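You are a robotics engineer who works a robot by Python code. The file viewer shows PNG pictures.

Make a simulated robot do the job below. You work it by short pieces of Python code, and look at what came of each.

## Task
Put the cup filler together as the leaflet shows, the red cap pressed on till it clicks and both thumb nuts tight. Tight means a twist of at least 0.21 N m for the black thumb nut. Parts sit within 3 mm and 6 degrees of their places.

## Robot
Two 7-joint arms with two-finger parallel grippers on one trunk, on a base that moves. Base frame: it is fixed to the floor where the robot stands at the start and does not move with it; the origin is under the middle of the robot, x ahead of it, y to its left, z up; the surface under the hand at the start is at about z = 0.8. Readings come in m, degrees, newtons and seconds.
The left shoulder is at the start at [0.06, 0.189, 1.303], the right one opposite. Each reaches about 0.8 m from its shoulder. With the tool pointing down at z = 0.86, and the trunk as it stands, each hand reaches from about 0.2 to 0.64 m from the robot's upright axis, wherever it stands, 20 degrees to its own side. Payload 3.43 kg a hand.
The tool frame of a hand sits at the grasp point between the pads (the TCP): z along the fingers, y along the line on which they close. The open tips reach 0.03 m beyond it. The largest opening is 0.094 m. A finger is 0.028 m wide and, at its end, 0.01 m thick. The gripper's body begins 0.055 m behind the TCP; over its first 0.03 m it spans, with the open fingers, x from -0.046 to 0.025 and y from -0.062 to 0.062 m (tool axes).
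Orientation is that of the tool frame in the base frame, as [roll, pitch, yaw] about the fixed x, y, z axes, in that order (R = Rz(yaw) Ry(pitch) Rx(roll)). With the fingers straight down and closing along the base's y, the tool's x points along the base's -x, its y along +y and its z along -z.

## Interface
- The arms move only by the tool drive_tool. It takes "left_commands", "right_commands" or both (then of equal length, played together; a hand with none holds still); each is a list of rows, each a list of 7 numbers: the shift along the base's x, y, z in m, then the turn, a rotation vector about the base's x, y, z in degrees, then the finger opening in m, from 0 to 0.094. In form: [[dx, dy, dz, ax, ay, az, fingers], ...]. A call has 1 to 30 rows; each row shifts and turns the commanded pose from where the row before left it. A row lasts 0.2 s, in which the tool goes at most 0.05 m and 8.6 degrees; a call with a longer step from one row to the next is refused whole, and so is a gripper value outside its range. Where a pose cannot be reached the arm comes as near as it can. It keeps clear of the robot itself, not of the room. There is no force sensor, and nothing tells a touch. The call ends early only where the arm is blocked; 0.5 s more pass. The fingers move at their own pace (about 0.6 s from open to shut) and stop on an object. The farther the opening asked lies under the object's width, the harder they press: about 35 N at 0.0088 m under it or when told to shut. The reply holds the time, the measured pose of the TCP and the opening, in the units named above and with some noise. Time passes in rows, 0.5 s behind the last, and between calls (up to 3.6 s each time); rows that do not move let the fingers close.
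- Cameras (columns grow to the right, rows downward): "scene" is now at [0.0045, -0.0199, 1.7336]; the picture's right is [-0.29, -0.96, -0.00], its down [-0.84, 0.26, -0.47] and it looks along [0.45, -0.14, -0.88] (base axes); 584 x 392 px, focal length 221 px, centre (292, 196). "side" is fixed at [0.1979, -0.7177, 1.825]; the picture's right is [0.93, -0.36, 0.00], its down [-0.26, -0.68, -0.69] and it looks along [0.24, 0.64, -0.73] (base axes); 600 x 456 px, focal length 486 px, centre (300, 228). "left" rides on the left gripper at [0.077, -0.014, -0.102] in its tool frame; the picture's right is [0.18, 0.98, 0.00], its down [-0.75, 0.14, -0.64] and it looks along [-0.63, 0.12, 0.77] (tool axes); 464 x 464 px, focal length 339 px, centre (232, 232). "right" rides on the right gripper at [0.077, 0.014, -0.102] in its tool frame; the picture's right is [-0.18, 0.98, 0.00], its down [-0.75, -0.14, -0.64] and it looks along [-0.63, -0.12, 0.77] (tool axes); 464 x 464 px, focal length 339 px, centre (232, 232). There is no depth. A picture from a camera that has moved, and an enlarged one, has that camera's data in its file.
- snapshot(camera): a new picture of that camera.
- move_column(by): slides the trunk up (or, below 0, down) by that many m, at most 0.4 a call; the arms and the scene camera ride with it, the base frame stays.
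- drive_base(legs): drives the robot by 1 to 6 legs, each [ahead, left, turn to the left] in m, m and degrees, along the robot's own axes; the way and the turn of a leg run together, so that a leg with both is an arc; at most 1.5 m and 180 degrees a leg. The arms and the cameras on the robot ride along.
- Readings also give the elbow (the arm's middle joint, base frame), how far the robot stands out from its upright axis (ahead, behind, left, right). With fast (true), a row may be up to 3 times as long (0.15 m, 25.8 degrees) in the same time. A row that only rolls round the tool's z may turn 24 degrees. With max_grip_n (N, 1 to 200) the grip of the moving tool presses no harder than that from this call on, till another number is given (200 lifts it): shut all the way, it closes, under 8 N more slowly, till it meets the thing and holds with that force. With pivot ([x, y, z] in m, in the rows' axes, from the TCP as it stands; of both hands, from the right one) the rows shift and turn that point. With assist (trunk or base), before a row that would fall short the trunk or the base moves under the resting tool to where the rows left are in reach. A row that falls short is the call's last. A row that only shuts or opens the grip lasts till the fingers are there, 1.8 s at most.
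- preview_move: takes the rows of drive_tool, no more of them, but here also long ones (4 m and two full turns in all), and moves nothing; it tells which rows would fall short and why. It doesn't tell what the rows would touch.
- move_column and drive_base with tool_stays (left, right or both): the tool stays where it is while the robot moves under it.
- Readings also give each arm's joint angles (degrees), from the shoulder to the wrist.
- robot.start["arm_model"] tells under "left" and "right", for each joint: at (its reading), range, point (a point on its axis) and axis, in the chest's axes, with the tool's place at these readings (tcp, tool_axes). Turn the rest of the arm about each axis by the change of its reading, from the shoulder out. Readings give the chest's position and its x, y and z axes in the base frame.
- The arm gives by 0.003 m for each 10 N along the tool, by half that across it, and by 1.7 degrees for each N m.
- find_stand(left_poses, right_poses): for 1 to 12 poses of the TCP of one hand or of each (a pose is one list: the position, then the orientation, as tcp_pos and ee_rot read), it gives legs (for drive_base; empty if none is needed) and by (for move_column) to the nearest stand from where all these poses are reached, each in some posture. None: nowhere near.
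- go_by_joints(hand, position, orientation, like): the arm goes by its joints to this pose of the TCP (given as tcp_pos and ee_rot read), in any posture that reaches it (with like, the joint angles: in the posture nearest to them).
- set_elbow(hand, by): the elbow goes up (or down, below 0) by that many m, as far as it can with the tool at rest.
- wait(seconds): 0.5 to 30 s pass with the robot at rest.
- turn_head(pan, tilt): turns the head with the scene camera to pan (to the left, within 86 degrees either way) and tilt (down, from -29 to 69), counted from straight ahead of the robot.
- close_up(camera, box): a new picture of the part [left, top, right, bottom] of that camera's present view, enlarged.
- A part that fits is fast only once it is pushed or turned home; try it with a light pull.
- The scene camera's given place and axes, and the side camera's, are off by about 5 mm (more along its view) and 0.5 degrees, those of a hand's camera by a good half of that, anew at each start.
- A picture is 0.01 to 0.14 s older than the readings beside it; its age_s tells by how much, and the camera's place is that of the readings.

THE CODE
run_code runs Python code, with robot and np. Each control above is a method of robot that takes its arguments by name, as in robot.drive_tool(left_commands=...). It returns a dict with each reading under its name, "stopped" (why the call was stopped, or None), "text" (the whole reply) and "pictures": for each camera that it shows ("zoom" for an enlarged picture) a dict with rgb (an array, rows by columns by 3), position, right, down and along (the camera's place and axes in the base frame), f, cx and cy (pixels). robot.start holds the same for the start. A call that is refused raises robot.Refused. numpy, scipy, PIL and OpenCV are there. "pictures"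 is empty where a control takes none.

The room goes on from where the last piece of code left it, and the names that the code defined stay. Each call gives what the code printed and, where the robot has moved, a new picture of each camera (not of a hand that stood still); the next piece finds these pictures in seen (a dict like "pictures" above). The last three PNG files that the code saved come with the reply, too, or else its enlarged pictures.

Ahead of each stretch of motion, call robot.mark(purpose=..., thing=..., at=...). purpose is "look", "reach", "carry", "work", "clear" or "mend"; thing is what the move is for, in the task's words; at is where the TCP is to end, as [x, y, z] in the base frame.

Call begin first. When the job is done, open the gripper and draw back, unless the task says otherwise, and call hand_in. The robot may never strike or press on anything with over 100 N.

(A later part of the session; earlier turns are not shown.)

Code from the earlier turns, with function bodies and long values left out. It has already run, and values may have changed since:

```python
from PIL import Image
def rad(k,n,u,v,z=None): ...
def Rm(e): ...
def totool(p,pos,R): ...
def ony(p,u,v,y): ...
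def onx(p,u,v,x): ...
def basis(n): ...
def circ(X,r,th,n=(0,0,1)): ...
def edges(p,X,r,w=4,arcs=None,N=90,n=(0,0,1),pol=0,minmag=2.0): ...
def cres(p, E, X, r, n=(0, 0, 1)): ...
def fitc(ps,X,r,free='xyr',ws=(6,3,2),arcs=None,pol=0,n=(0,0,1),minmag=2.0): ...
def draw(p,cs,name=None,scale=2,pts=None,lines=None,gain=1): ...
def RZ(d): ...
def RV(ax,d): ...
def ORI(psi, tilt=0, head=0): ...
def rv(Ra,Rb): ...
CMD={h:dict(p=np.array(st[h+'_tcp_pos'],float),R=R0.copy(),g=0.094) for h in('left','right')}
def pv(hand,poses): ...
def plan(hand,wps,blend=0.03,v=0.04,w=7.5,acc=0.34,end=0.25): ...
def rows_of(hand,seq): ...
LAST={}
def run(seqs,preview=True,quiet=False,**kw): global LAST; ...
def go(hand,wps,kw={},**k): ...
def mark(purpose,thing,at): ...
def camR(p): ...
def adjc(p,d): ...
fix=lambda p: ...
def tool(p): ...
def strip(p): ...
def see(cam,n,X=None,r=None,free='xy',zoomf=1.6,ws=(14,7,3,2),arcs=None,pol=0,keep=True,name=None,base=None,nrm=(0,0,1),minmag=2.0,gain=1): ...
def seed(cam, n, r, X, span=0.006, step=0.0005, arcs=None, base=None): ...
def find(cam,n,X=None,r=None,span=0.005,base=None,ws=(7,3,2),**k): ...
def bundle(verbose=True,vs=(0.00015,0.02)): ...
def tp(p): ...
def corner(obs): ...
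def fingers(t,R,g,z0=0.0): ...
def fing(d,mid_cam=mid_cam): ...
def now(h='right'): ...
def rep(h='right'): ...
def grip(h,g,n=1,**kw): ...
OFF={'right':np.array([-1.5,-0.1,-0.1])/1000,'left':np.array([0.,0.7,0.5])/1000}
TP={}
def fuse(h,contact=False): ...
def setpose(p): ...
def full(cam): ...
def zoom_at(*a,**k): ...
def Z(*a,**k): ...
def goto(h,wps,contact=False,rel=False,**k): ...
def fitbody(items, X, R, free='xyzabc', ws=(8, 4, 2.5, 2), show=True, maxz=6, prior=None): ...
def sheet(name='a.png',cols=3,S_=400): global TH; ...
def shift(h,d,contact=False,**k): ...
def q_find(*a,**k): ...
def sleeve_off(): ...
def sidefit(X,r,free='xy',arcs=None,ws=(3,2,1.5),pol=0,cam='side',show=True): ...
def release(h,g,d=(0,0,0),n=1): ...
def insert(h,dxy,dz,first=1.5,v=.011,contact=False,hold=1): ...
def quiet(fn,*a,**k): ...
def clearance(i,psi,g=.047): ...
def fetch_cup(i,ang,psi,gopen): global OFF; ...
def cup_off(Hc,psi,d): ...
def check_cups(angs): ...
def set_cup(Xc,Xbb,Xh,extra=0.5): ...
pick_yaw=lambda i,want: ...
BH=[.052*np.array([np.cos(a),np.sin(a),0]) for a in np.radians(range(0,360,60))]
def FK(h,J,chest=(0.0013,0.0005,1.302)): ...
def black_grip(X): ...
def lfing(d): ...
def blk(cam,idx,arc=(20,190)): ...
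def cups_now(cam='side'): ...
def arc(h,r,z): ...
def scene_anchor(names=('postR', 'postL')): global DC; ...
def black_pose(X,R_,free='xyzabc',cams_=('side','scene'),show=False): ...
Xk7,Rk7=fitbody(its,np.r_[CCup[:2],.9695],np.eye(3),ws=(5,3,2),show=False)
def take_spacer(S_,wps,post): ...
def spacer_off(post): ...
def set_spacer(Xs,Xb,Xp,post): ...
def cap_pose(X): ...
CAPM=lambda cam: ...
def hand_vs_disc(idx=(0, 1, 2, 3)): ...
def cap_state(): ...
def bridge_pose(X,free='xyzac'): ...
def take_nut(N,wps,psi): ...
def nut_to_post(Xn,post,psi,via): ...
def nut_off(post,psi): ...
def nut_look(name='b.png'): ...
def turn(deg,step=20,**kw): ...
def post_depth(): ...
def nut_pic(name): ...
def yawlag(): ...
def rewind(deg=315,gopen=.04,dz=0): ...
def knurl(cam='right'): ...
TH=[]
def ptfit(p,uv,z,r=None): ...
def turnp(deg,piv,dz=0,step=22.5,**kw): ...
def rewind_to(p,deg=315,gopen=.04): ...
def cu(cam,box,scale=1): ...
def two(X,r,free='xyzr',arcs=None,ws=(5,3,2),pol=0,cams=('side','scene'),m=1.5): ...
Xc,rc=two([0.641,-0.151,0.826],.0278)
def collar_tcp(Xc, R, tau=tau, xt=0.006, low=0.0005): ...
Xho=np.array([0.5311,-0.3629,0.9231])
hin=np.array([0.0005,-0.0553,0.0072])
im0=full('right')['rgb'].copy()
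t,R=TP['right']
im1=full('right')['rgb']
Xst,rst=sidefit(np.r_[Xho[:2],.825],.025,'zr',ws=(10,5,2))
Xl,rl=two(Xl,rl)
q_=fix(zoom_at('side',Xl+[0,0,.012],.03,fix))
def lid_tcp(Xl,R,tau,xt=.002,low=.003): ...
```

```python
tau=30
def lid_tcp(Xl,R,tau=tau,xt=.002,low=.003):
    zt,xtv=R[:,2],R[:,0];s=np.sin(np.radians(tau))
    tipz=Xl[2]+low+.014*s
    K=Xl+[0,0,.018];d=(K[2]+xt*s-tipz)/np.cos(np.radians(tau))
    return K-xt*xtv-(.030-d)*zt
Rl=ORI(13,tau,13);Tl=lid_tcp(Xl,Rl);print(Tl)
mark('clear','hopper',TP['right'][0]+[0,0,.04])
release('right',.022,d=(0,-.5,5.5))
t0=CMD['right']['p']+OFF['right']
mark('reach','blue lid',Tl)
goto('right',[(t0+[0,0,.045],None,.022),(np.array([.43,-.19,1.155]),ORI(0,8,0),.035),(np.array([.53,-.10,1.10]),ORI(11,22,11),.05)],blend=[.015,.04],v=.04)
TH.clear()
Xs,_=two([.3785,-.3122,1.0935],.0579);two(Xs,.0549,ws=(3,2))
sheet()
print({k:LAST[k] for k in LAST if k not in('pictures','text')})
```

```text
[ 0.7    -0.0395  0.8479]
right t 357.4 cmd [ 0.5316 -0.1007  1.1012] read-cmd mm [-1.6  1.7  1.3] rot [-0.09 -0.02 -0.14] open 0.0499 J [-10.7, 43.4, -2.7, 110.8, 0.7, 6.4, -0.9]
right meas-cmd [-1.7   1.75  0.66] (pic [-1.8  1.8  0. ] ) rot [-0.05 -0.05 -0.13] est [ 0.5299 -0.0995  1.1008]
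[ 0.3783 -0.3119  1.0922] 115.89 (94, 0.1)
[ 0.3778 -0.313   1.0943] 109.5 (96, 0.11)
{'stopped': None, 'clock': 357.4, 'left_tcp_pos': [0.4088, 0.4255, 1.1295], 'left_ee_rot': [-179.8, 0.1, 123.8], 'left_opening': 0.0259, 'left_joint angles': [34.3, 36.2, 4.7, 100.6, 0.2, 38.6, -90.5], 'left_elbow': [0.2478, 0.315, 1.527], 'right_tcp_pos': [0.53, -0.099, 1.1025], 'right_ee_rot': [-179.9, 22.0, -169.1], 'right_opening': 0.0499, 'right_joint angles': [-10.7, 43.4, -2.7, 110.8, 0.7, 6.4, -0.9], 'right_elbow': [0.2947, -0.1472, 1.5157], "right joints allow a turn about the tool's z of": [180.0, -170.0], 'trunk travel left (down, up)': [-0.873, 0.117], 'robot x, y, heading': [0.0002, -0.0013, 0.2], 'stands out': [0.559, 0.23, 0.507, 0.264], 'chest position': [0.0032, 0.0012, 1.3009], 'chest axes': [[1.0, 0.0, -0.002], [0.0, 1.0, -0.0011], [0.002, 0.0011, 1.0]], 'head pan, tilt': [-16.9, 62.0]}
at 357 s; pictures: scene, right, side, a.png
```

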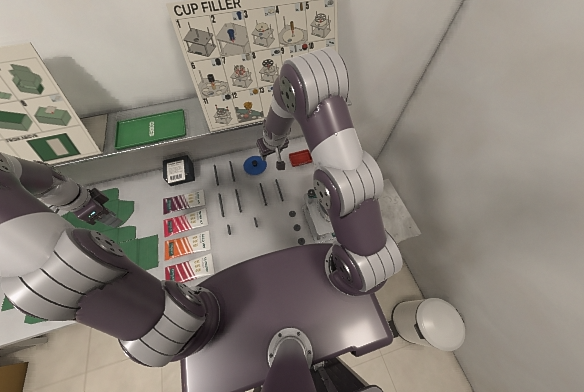

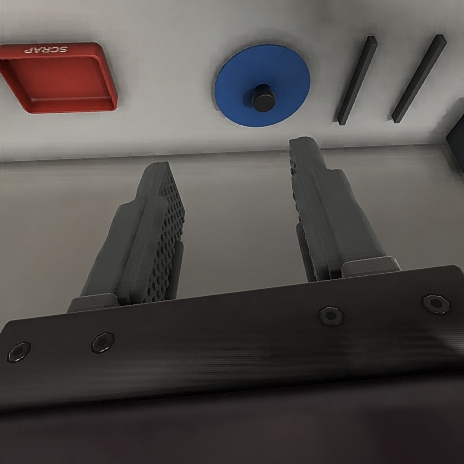

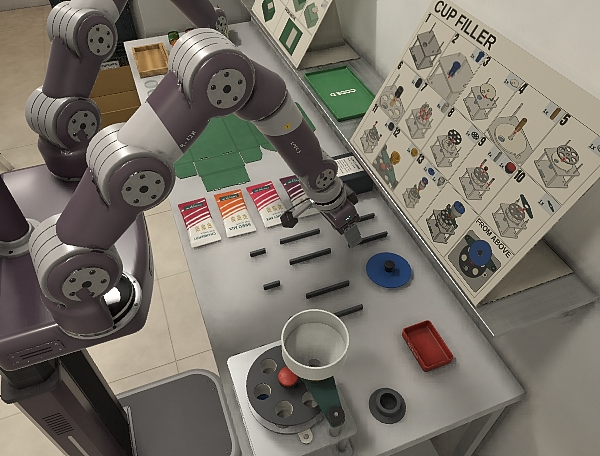

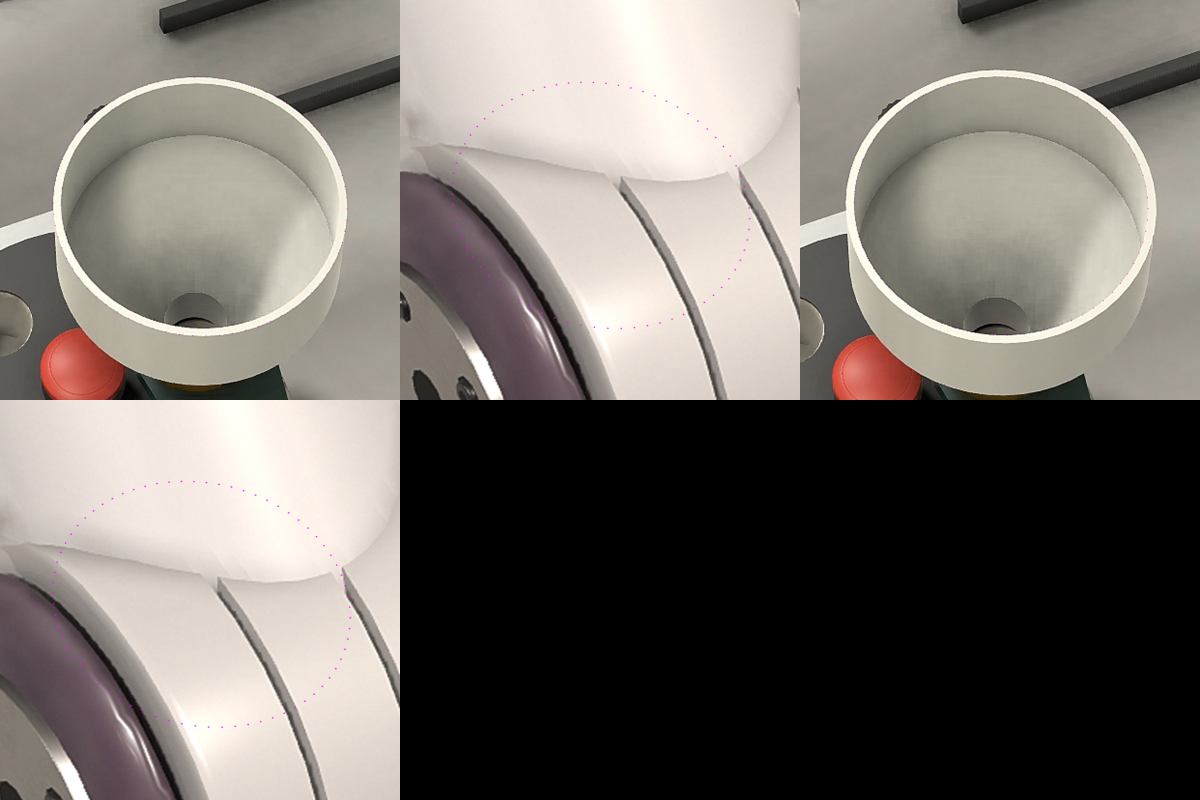

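```python
Xhop,_=sidefit(np.array([.3781,-.3123,1.093]),.0579,'xy',show=False)
mark('reach','blue lid',Tl)
r=robot.move_column(by=-0.10);LAST=r
print(r['stopped'],r['right_tcp_pos'],r['left_tcp_pos'],r['chest position'])
for h in ('left','right'): CMD[h]['p']=CMD[h]['p']+[0,0,-.10]
fuse('right')
goto('right',[(np.array([.62,-.06,.93]),Rl,.05),(Tl-.035*Rl[:,2],Rl,.05)],blend=.04,v=.04)
TH.clear()
Xlh,_=find('right','t',Xl,rl,free='xyz',span=.003,keep=False)
sheet()
q_=fix(zoom_at('right',Xlh+[0,0,.01],.07,fix));draw(q_,[(Xlh,rl),(Xlh+[0,0,.0225],.0133),(Xlh+[0,0,.014],.0133),(Xlh,.0107),(Xlh-[0,0,.0119],.053)],'b.png',gain=2)
```

```text
side [ 0.3781 -0.3123  1.093 ] 115.8 (90, 0.1)
None [0.5285, -0.1001, 1.0025] [0.4085, 0.4255, 1.0305] [0.0014, 0.0024, 1.2016]
right meas-cmd [-2.18  0.74  0.87] (pic [-1.3  0.9  0.5] ) rot [ 0.01 -0.15 -0.17] est [ 0.5297 -0.0998  1.0012]
right t 361.4 cmd [ 0.6847 -0.0444  0.8784] read-cmd mm [-2.4  1.5  1.4] rot [-0.13  0.18  0.15] open 0.0499 J [-13.2, 83.2, -7.7, 60.1, -0.6, 14.3, 0.7]
right meas-cmd [-2.86  1.13  1.17] (pic [-3.3  0.8  0.9] ) rot [-0.13  0.08  0.07] est [ 0.6824 -0.0433  0.8788]
t right [ 0.7074 -0.0379  0.8118] d 119.73 off [ 0.22 -0.02 -0.15] (79, 0.11) 79
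    from expected [-0.38 -0.22 -0.15]
at 361 s; pictures: scene, right, left, side, a.png, b.png
```

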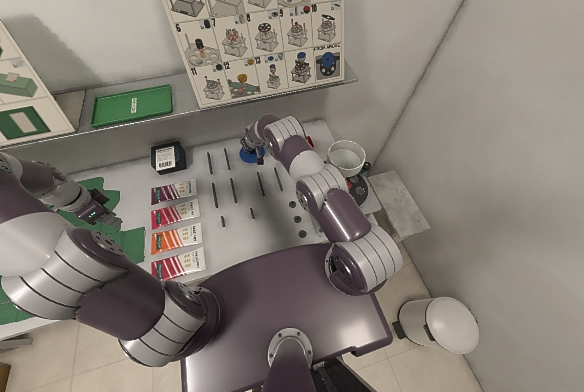

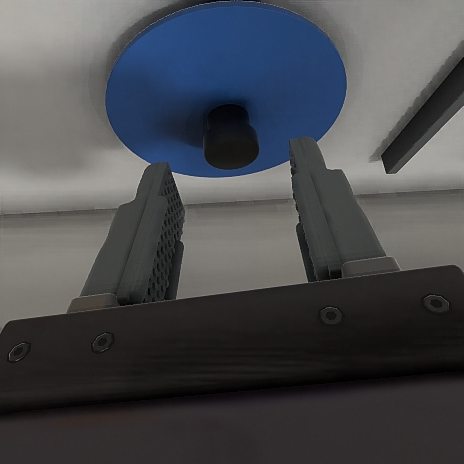

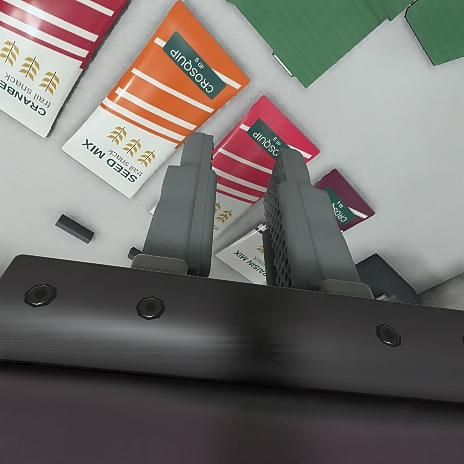

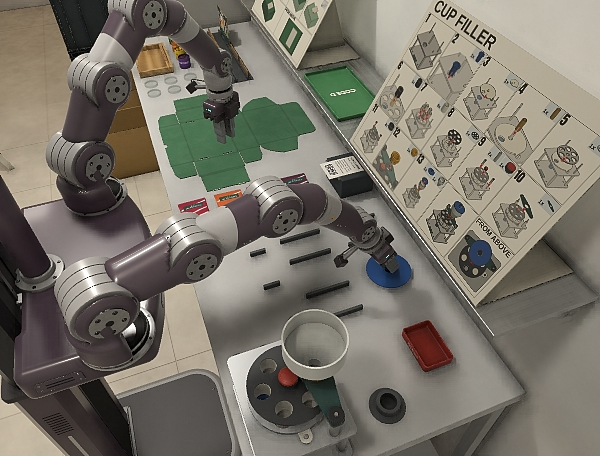

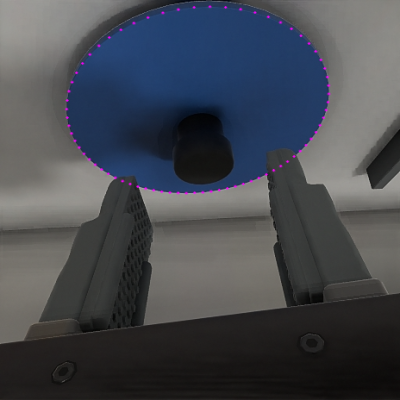

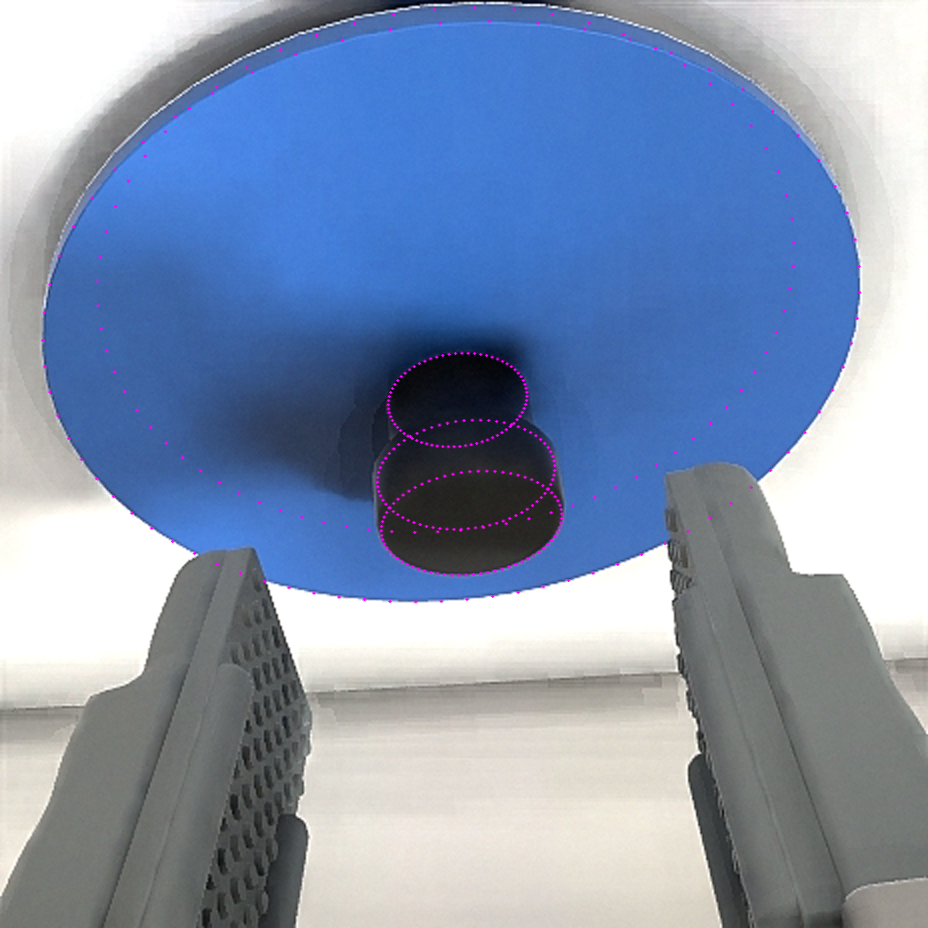

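```python
Tl=lid_tcp(Xlh,Rl)
mark('reach','blue lid',Tl)
goto('right',[(Tl,Rl,.042)],rel=True,v=.022)
grip('right',0.0,max_grip_n=35)
t,R=fuse('right',True)
TH.clear()
Xg,_=find('right','t',Xlh,rl,free='xyz',span=.002,keep=False,ws=(4,2,1.5))
lin=R.T@(Xg-t);print('lid in tool',lin*1000)
sidefit(Xl,rl,'xy')
sheet()
```

```text
right t 362.5 cmd [ 0.7019 -0.0407  0.8473] read-cmd mm [-2.2 -0.5  1.4] rot [0.  0.  0.1] open 0.042 J [-13.0, 94.9, -10.4, 44.2, 0.0, 21.2, -0.1]
right meas-cmd [-2.12 -0.48  0.61] (pic [-2.1 -0.5 -0.2] ) rot [-0.01 -0.01  0.05] est [ 0.6997 -0.0404  0.8477]
right t 363.0 cmd [ 0.7019 -0.0407  0.8473] read-cmd mm [-2.6 -0.6  1.3] rot [-0.13  0.18  0.05] open 0.0265 J [-13.0, 94.8, -10.3, 44.3, -0.1, 21.1, 0.1]
right meas-cmd [-2.53 -0.56  0.52] (pic [-2.5 -0.6 -0.2] ) rot [-0.11  0.09  0.03] est [ 0.6993 -0.0413  0.8478]
t right [ 0.707  -0.0393  0.8123] d 119.73 off [-0.44 -0.24  0.55] (70, 0.12) 72
    from expected [-0.44 -1.44  0.55]
lid in tool [10.819   0.2363 34.7584]
side [ 0.708  -0.0387  0.8119] 119.73 (61, 0.16)
at 363 s; pictures: scene, right, side, a.png
```

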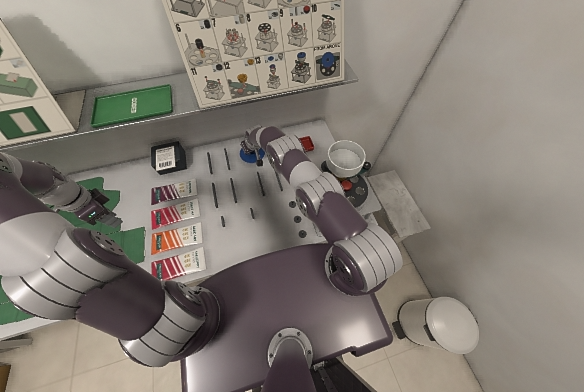

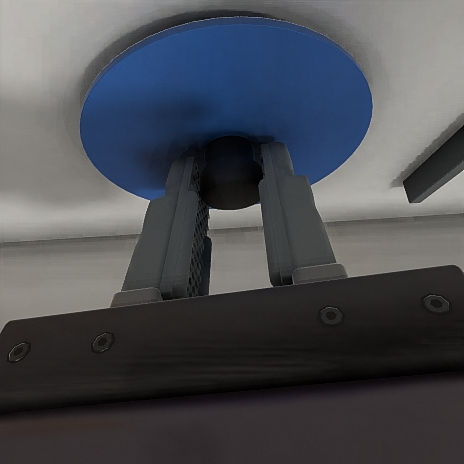

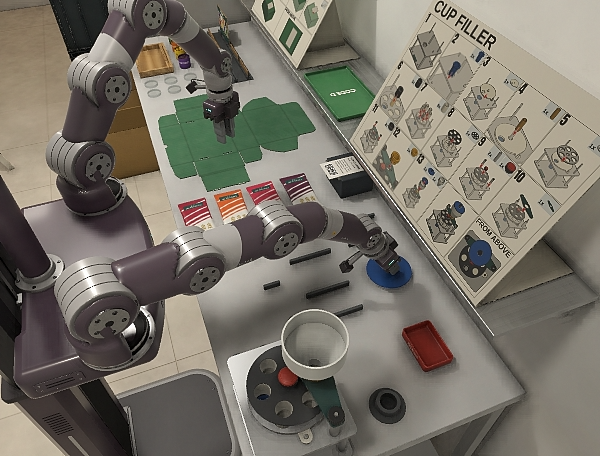

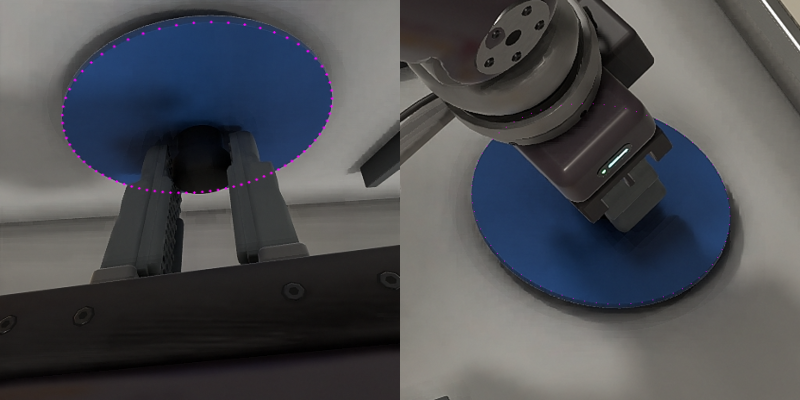

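```python
Rd=ORI(-21,tau,-21)
Td=Xhop+[0,0,.022]-Rd@lin
mark('carry','blue lid onto the hopper',Xhop+[0,0,.003]-Rd@lin)
t0=CMD['right']['p']+OFF['right']
goto('right',[(t0-.04*Rl[:,2],Rl),(np.array([.61,-.065,.945]),ORI(12,tau,12)),(np.array([.51,-.115,1.08]),ORI(9,tau,9)),(np.array([.44,-.18,1.17]),ORI(1,tau,1)),(Td+[0,0,.018],Rd),(Td,Rd)],blend=[.015,.04,.05,.04,.015],v=.042)
t,R=TP['right']
TH.clear()
Xg,_=find('right','t',t+R@lin,rl,free='xyz',span=.002,keep=False,ws=(4,2,1.5));print('lid in tool',R.T@(Xg-t)*1000)
Xs,_=sidefit(Xg,rl,'xy')
sheet()
q_=fix(zoom_at('side',Xs-[0,0,.02],.07,fix));draw(q_,[(Xs,rl),(Xhop,.0579),(Xhop-[0,0,.04],.0579)],'b.png',gain=1.4)
q_=fix(zoom_at('scene',Xs-[0,0,.02],.07,fix));draw(q_,[(Xs,rl),(Xhop,.0579),(Xhop-[0,0,.04],.0579)],'c.png',gain=1.4)
```

```text
right t 366.9 cmd [ 0.3726 -0.3102  1.1502] read-cmd mm [-2.3  1.8  2.1] rot [-0.16  0.06  0.1 ] open 0.0265 J [21.3, -1.0, 1.3, 140.9, 0.8, 8.7, -1.2]
right meas-cmd [-2.46  1.78  1.5 ] (pic [-2.6  1.8  0.9] ) rot [-0.12 -0.02  0.1 ] est [ 0.3704 -0.3091  1.151 ]
t right [ 0.3778 -0.3118  1.1154] d 119.73 off [-0.14  0.03 -0.09] (62, 0.11) 66
    from expected [-0.14  0.03 -0.09]
lid in tool [10.9833  0.2134 34.7622]
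side [ 0.3792 -0.3116  1.1154] 119.73 (55, 0.23)
at 367 s; pictures: scene, right, side, a.png, b.png, c.png
```

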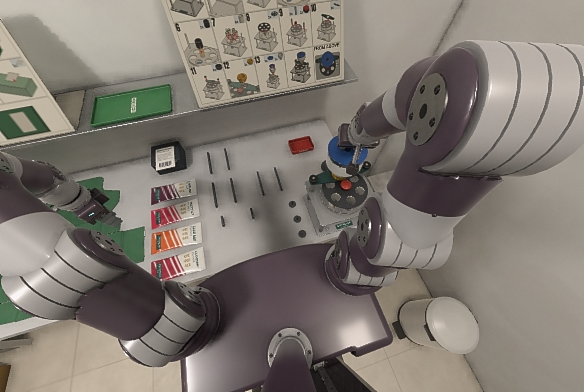

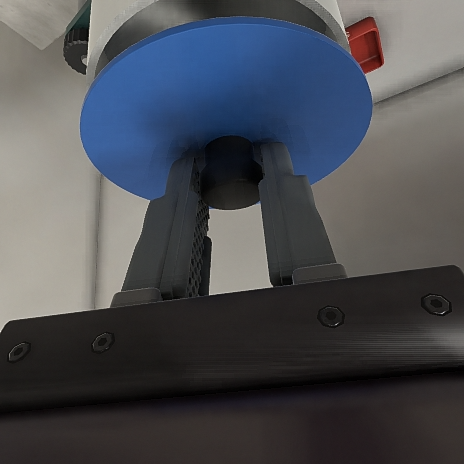

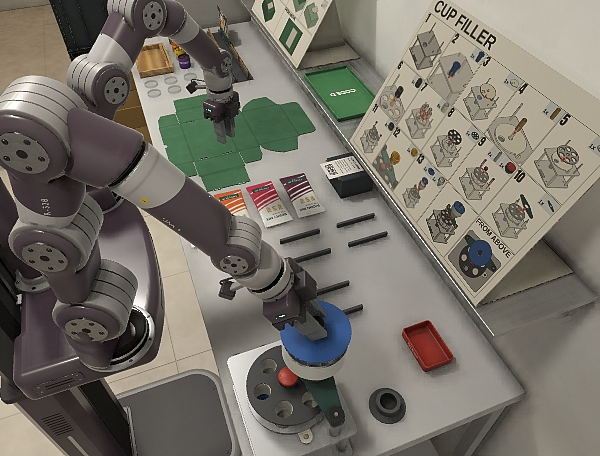

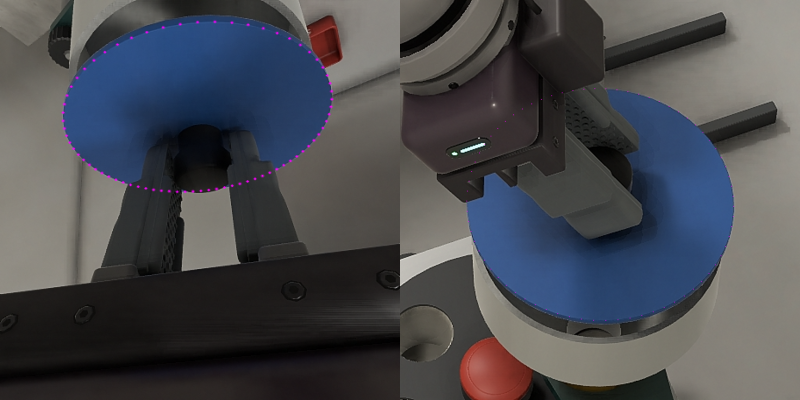

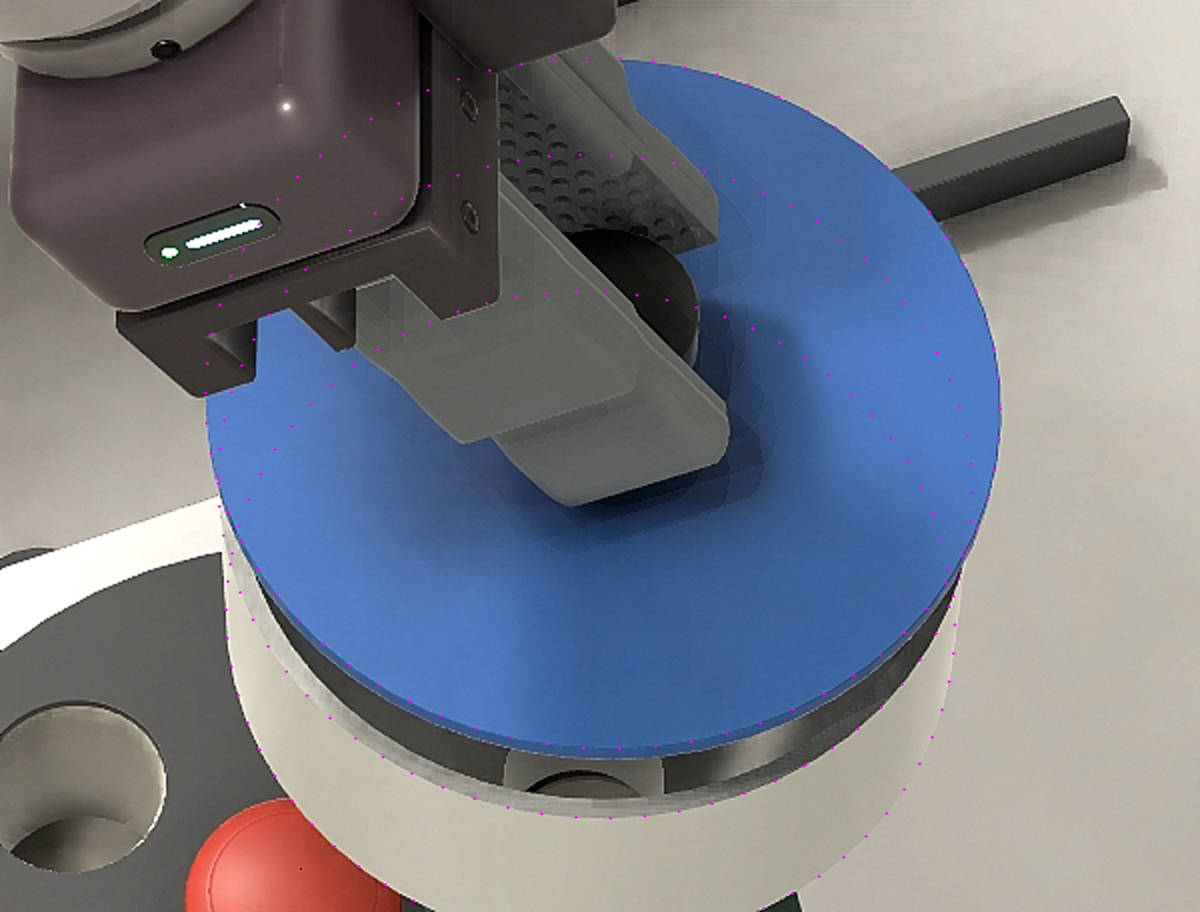

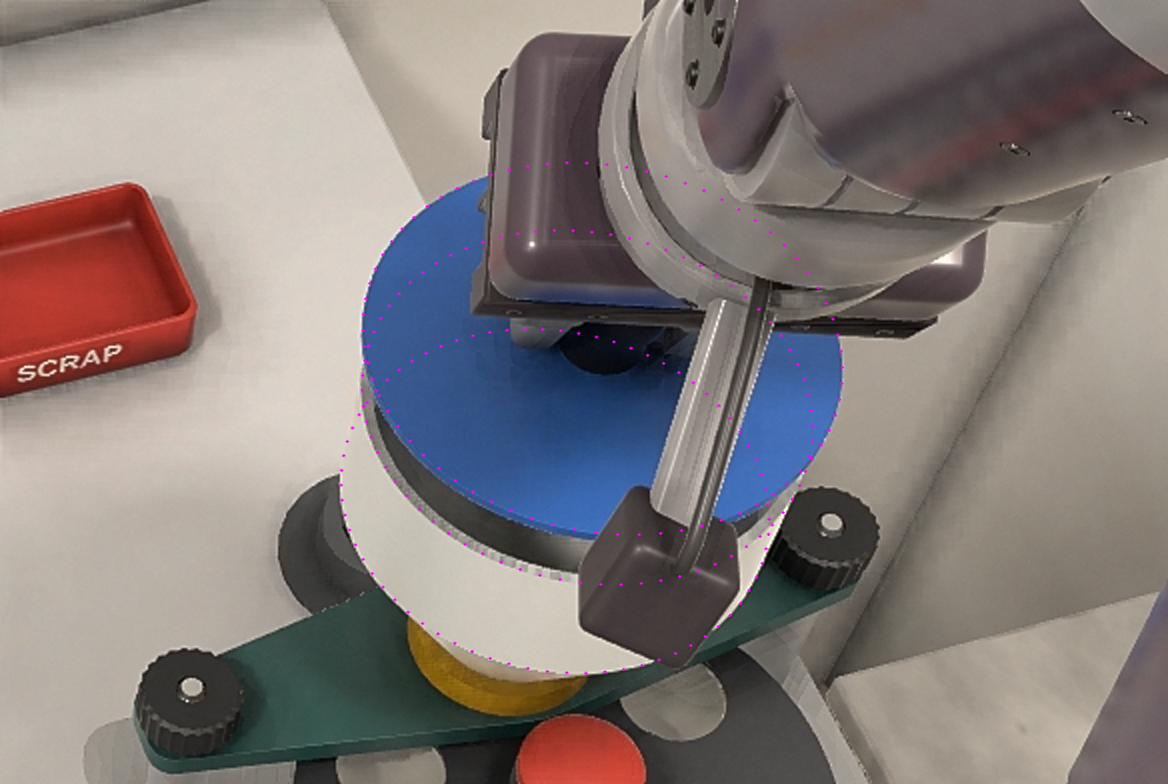

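```python
insert('right',[-1.0,-0.7],22.0,first=2.5,v=.012,contact=True)
t,R=TP['right']
TH.clear()
Xg,_=find('right','t',t+R@lin,rl,free='xyz',span=.002,keep=False,ws=(4,2,1.5));print('lid in tool',R.T@(Xg-t)*1000)
Xs,_=two(Xg,rl,'xyz',ws=(3,2,1.5),m=1.2)
sheet()
q_=fix(zoom_at('side',Xs-[0,0,.02],.07,fix));draw(q_,[(Xhop+[0,0,.003],rl),(Xhop-[0,0,.04],.0579)],'b.png',gain=1.4)
```

```text
right t 368.2 cmd [ 0.3716 -0.3109  1.1282] read-cmd mm [-1.3  0.8  3.9] rot [-0.27 -0.22 -0.  ] open 0.0265 J [21.8, -0.9, 6.0, 140.4, 5.3, 4.1, -6.1]
right meas-cmd [-1.96  0.41  3.49] (pic [-2.6  0.   3.1] ) rot [-0.25 -0.27  0.05] est [ 0.3697 -0.3105  1.1317]
t right [ 0.3772 -0.3133  1.0961] d 119.73 off [ 0.2   0.04 -0.1 ] (61, 0.13) 65
    from expected [-0.2   0.04 -0.1 ]
lid in tool [11.0435  0.2003 34.7424]
[ 0.3775 -0.313   1.0957] 119.73 (86, 0.3)
at 368 s; pictures: scene, right, side, a.png, b.png
```

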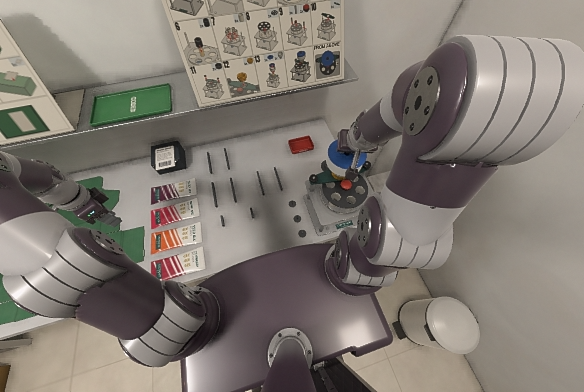

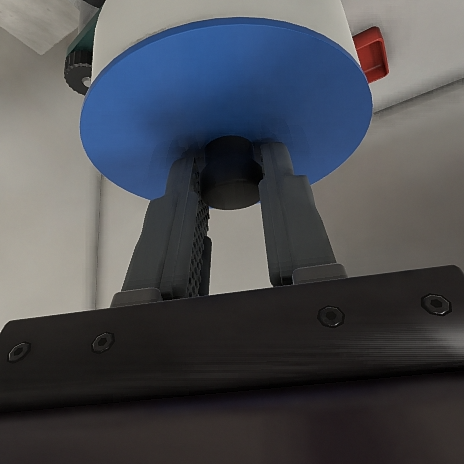

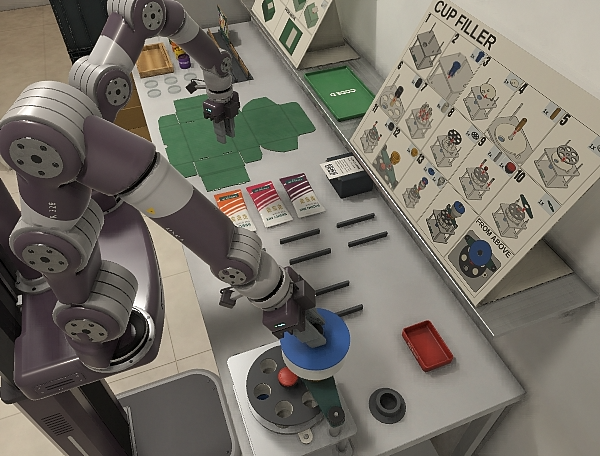

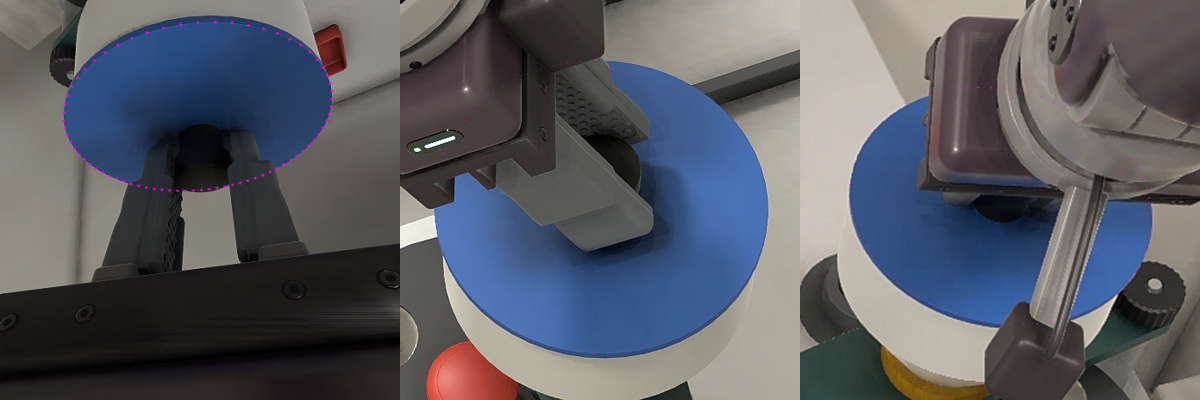

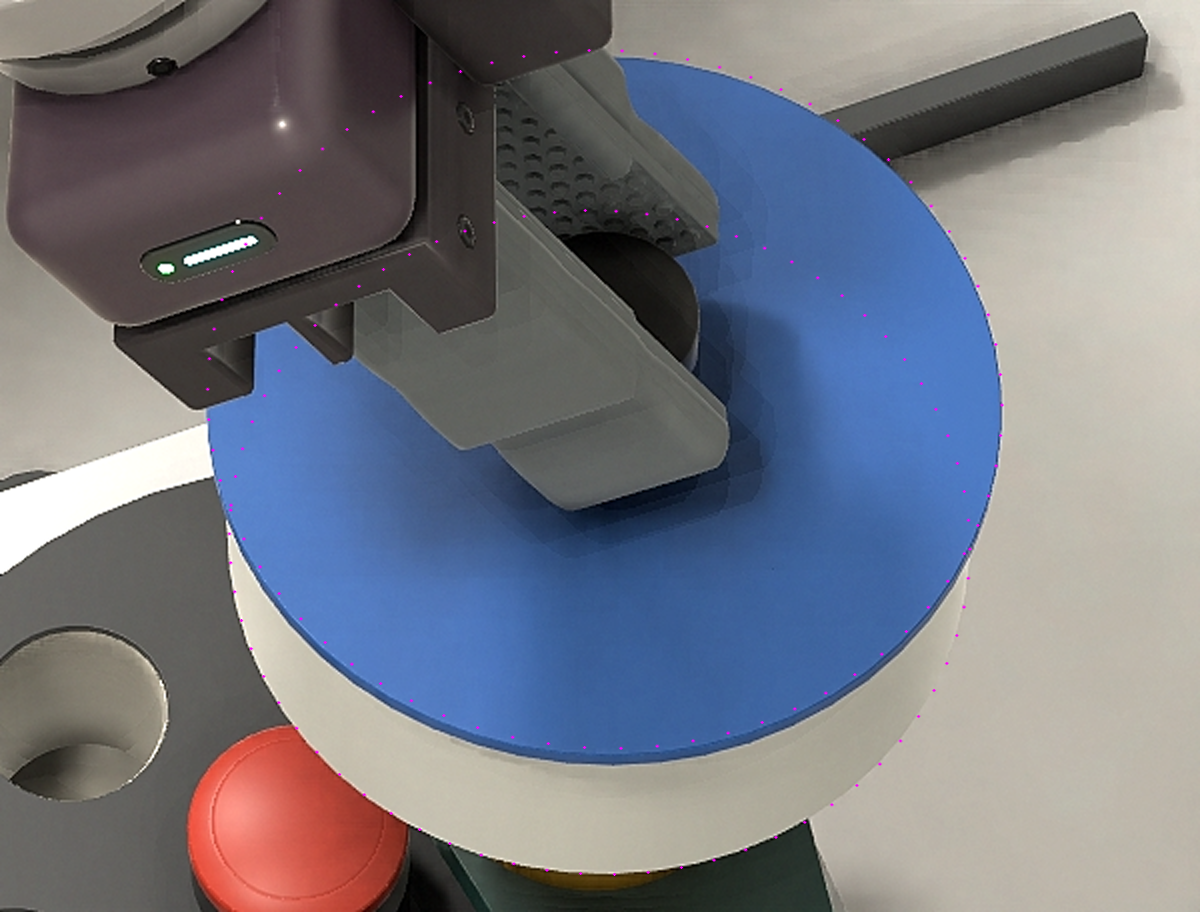

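```python
mark('clear','blue lid',[.44,-.17,1.20])
release('right',.05,d=(0,0,2.2))
t0=CMD['right']['p']+OFF['right']
goto('right',[(t0+[0,0,.05],None,.05),(np.array([.44,-.17,1.20]),ORI(2,20,2),.05)],blend=.025,v=.04)
TH.clear()
Xs,_=sidefit(Xs,rl,'xy')
sheet()
Image.fromarray(np.clip(cu('side',[220,295,390,456],2)*1.25,0,255).astype(np.uint8)).save('b.png')
Image.fromarray(np.clip(cu('scene',[280,125,420,245],2)*1.25,0,255).astype(np.uint8)).save('c.png')
```

```text
right t 371.1 cmd [ 0.4422 -0.1709  1.1993] read-cmd mm [-1.5  2.6  1.4] rot [-0.19 -0.01  0.03] open 0.0496 J [-3.2, 6.6, -2.6, 119.2, -0.9, 36.7, 1.9]
right meas-cmd [-1.76  2.93  1.33] (pic [-2.   3.2  1.3] ) rot [-0.15 -0.05 -0.07] est [ 0.4402 -0.1691  1.2003]
side [ 0.3776 -0.3131  1.0957] 119.73 (73, 0.13)
at 371 s; pictures: scene, right, side, a.png, b.png, c.png
```

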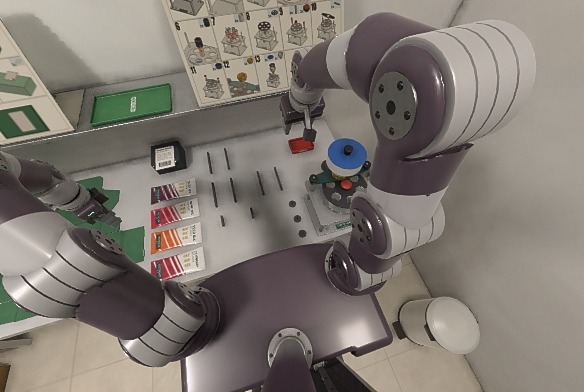

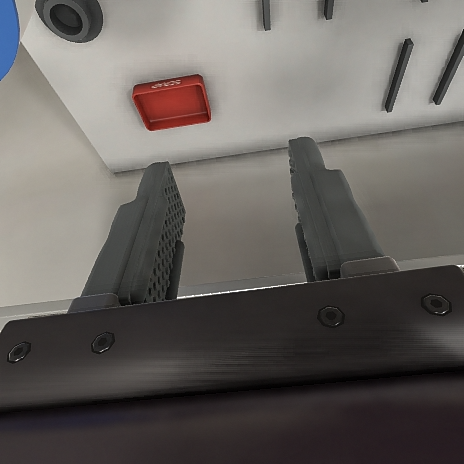

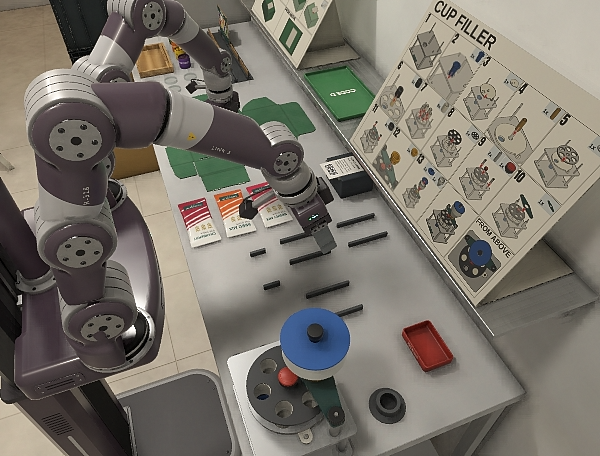

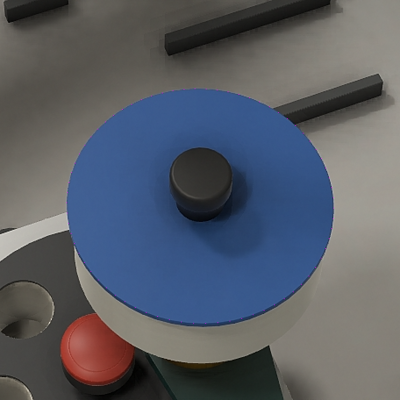

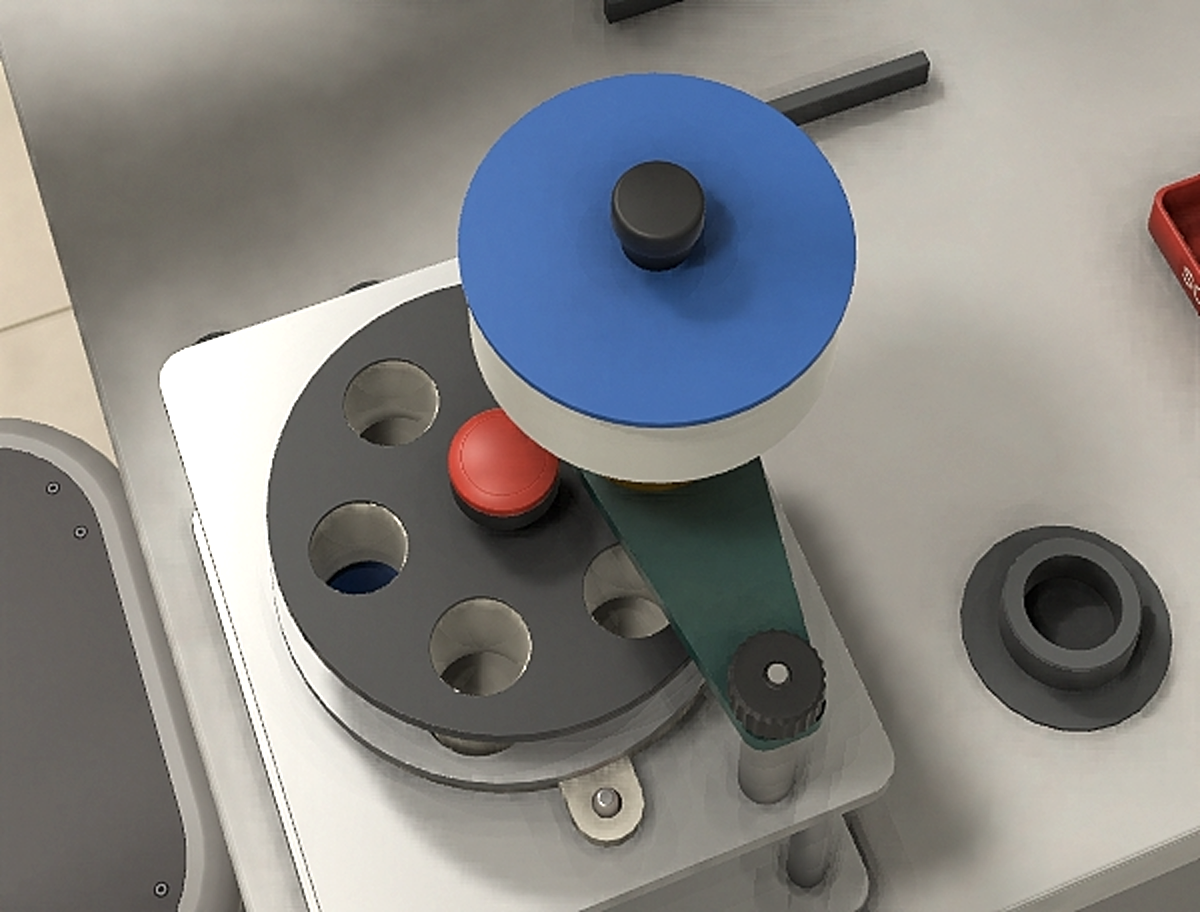

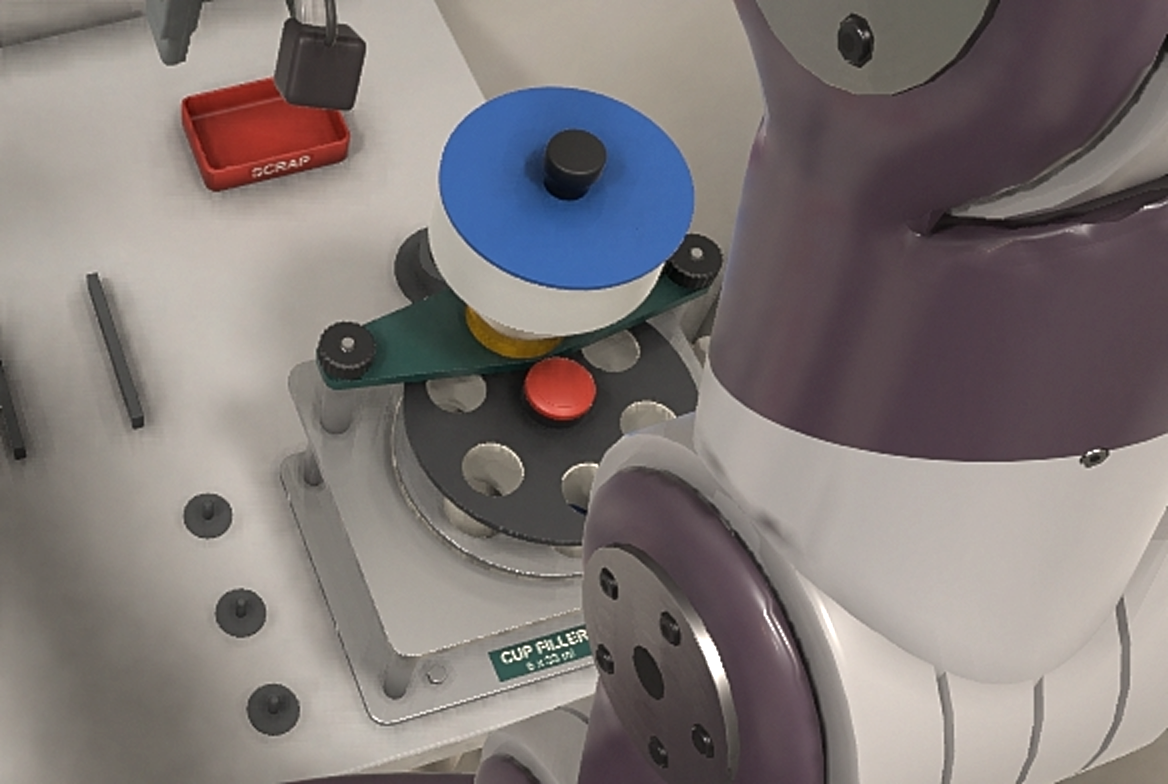

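```python
TH.clear()
print('lid');two(Xs,rl,'xyz',ws=(3,2,1.5),m=1.2)
print('hopper shoulder line');sidefit(np.r_[Xhop[:2],1.053],.0579,'xy',arcs=[(190,300)],ws=(4,2,1.5))
print('collar underside');sidefit(np.array([.379,-.312,.985]),rc,'xy',arcs=[(80,190)],cam='scene',ws=(4,2,1.5))
print('cap');sidefit(np.array([.3267,-.3125,.9915]),.018,'xy',ws=(4,2,1.5))
print('disc');sidefit(np.array([.3273,-.3138,.9687]),.0805,'xyr',arcs=[(110,290)],ws=(8,4,2))
print('right post top');two([.3782,-.4124,1.0015],.00285,'xyz',ws=(3,2),m=5)
print('left post top');sidefit(np.array([.3784,-.2125,1.0015]),.00285,'xy',cam='scene')
sheet()
Image.fromarray(np.clip(cu('scene',[150,0,370,115],2)*1.25,0,255).astype(np.uint8)).save('b.png')
```

```text
lid
[ 0.3775 -0.3131  1.0956] 119.73 (144, 0.15)
hopper shoulder line
side [ 0.378  -0.3123  1.053 ] 115.8 (28, 0.09)
collar underside
scene [ 0.3782 -0.3113  0.985 ] 55.81 (28, 0.07)
cap
side [ 0.3263 -0.3125  0.9915] 36.0 (42, 0.4)
disc
side [ 0.3274 -0.3151  0.9687] 161.29 (38, 0.36)
right post top
[ 0.3782 -0.4127  1.001 ] 5.7 (180, 0.37)
left post top
scene [ 0.3781 -0.2127  1.0015] 5.7 (90, 0.24)
at 371 s; pictures: a.png, b.png
```

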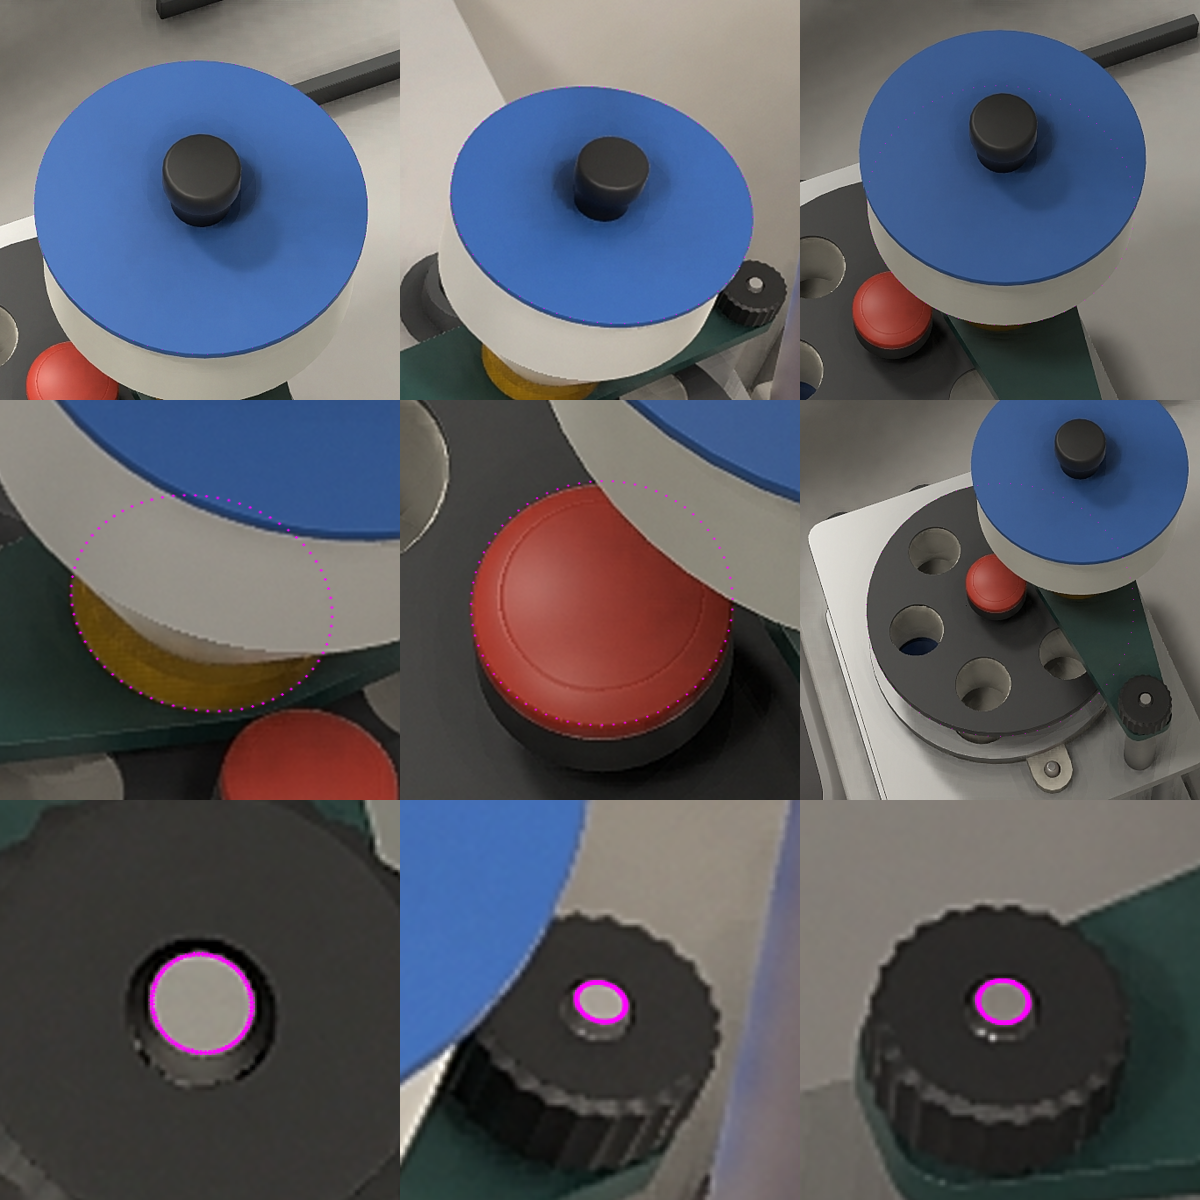

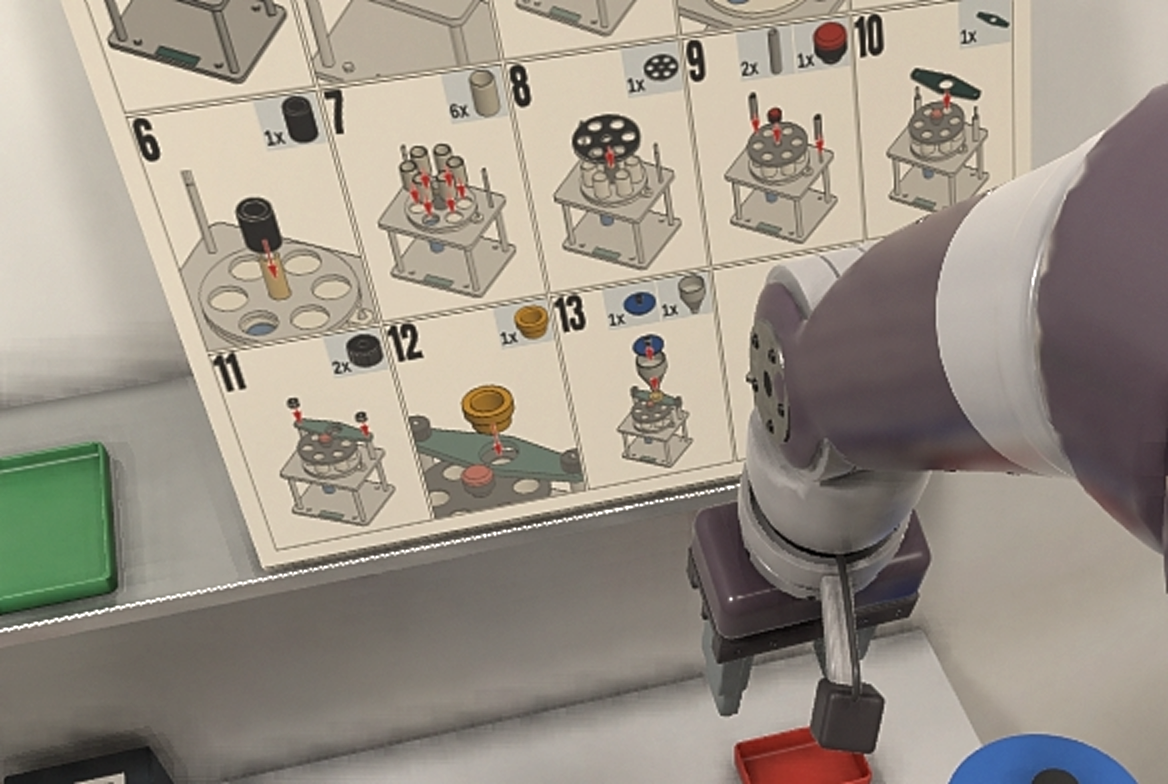

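```python
TH.clear()
for i,b in enumerate(BH):
    X0=Xk7+np.array(b);ang=np.degrees(np.arctan2(b[1],b[0]))
    if X0[0]<0.33:
        X_,_=quiet(sidefit,X0,.016,'xy',ws=(6,3,2));print(i,round(ang),np.round((X_-X0)*1000,2),'vs axis',np.round((X_-np.array(b))[:2]*1000-np.array([326.7,-312.5]),2))
sheet()
```

```text
2 120 [ 0.01 -0.15  0.  ] vs axis [ 0.57 -1.5 ]
3 180 [-0.35  0.13  0.  ] vs axis [ 0.21 -1.22]
4 -120 [-0.41 -0.45  0.  ] vs axis [ 0.15 -1.8 ]
at 371 s; pictures: a.png
```

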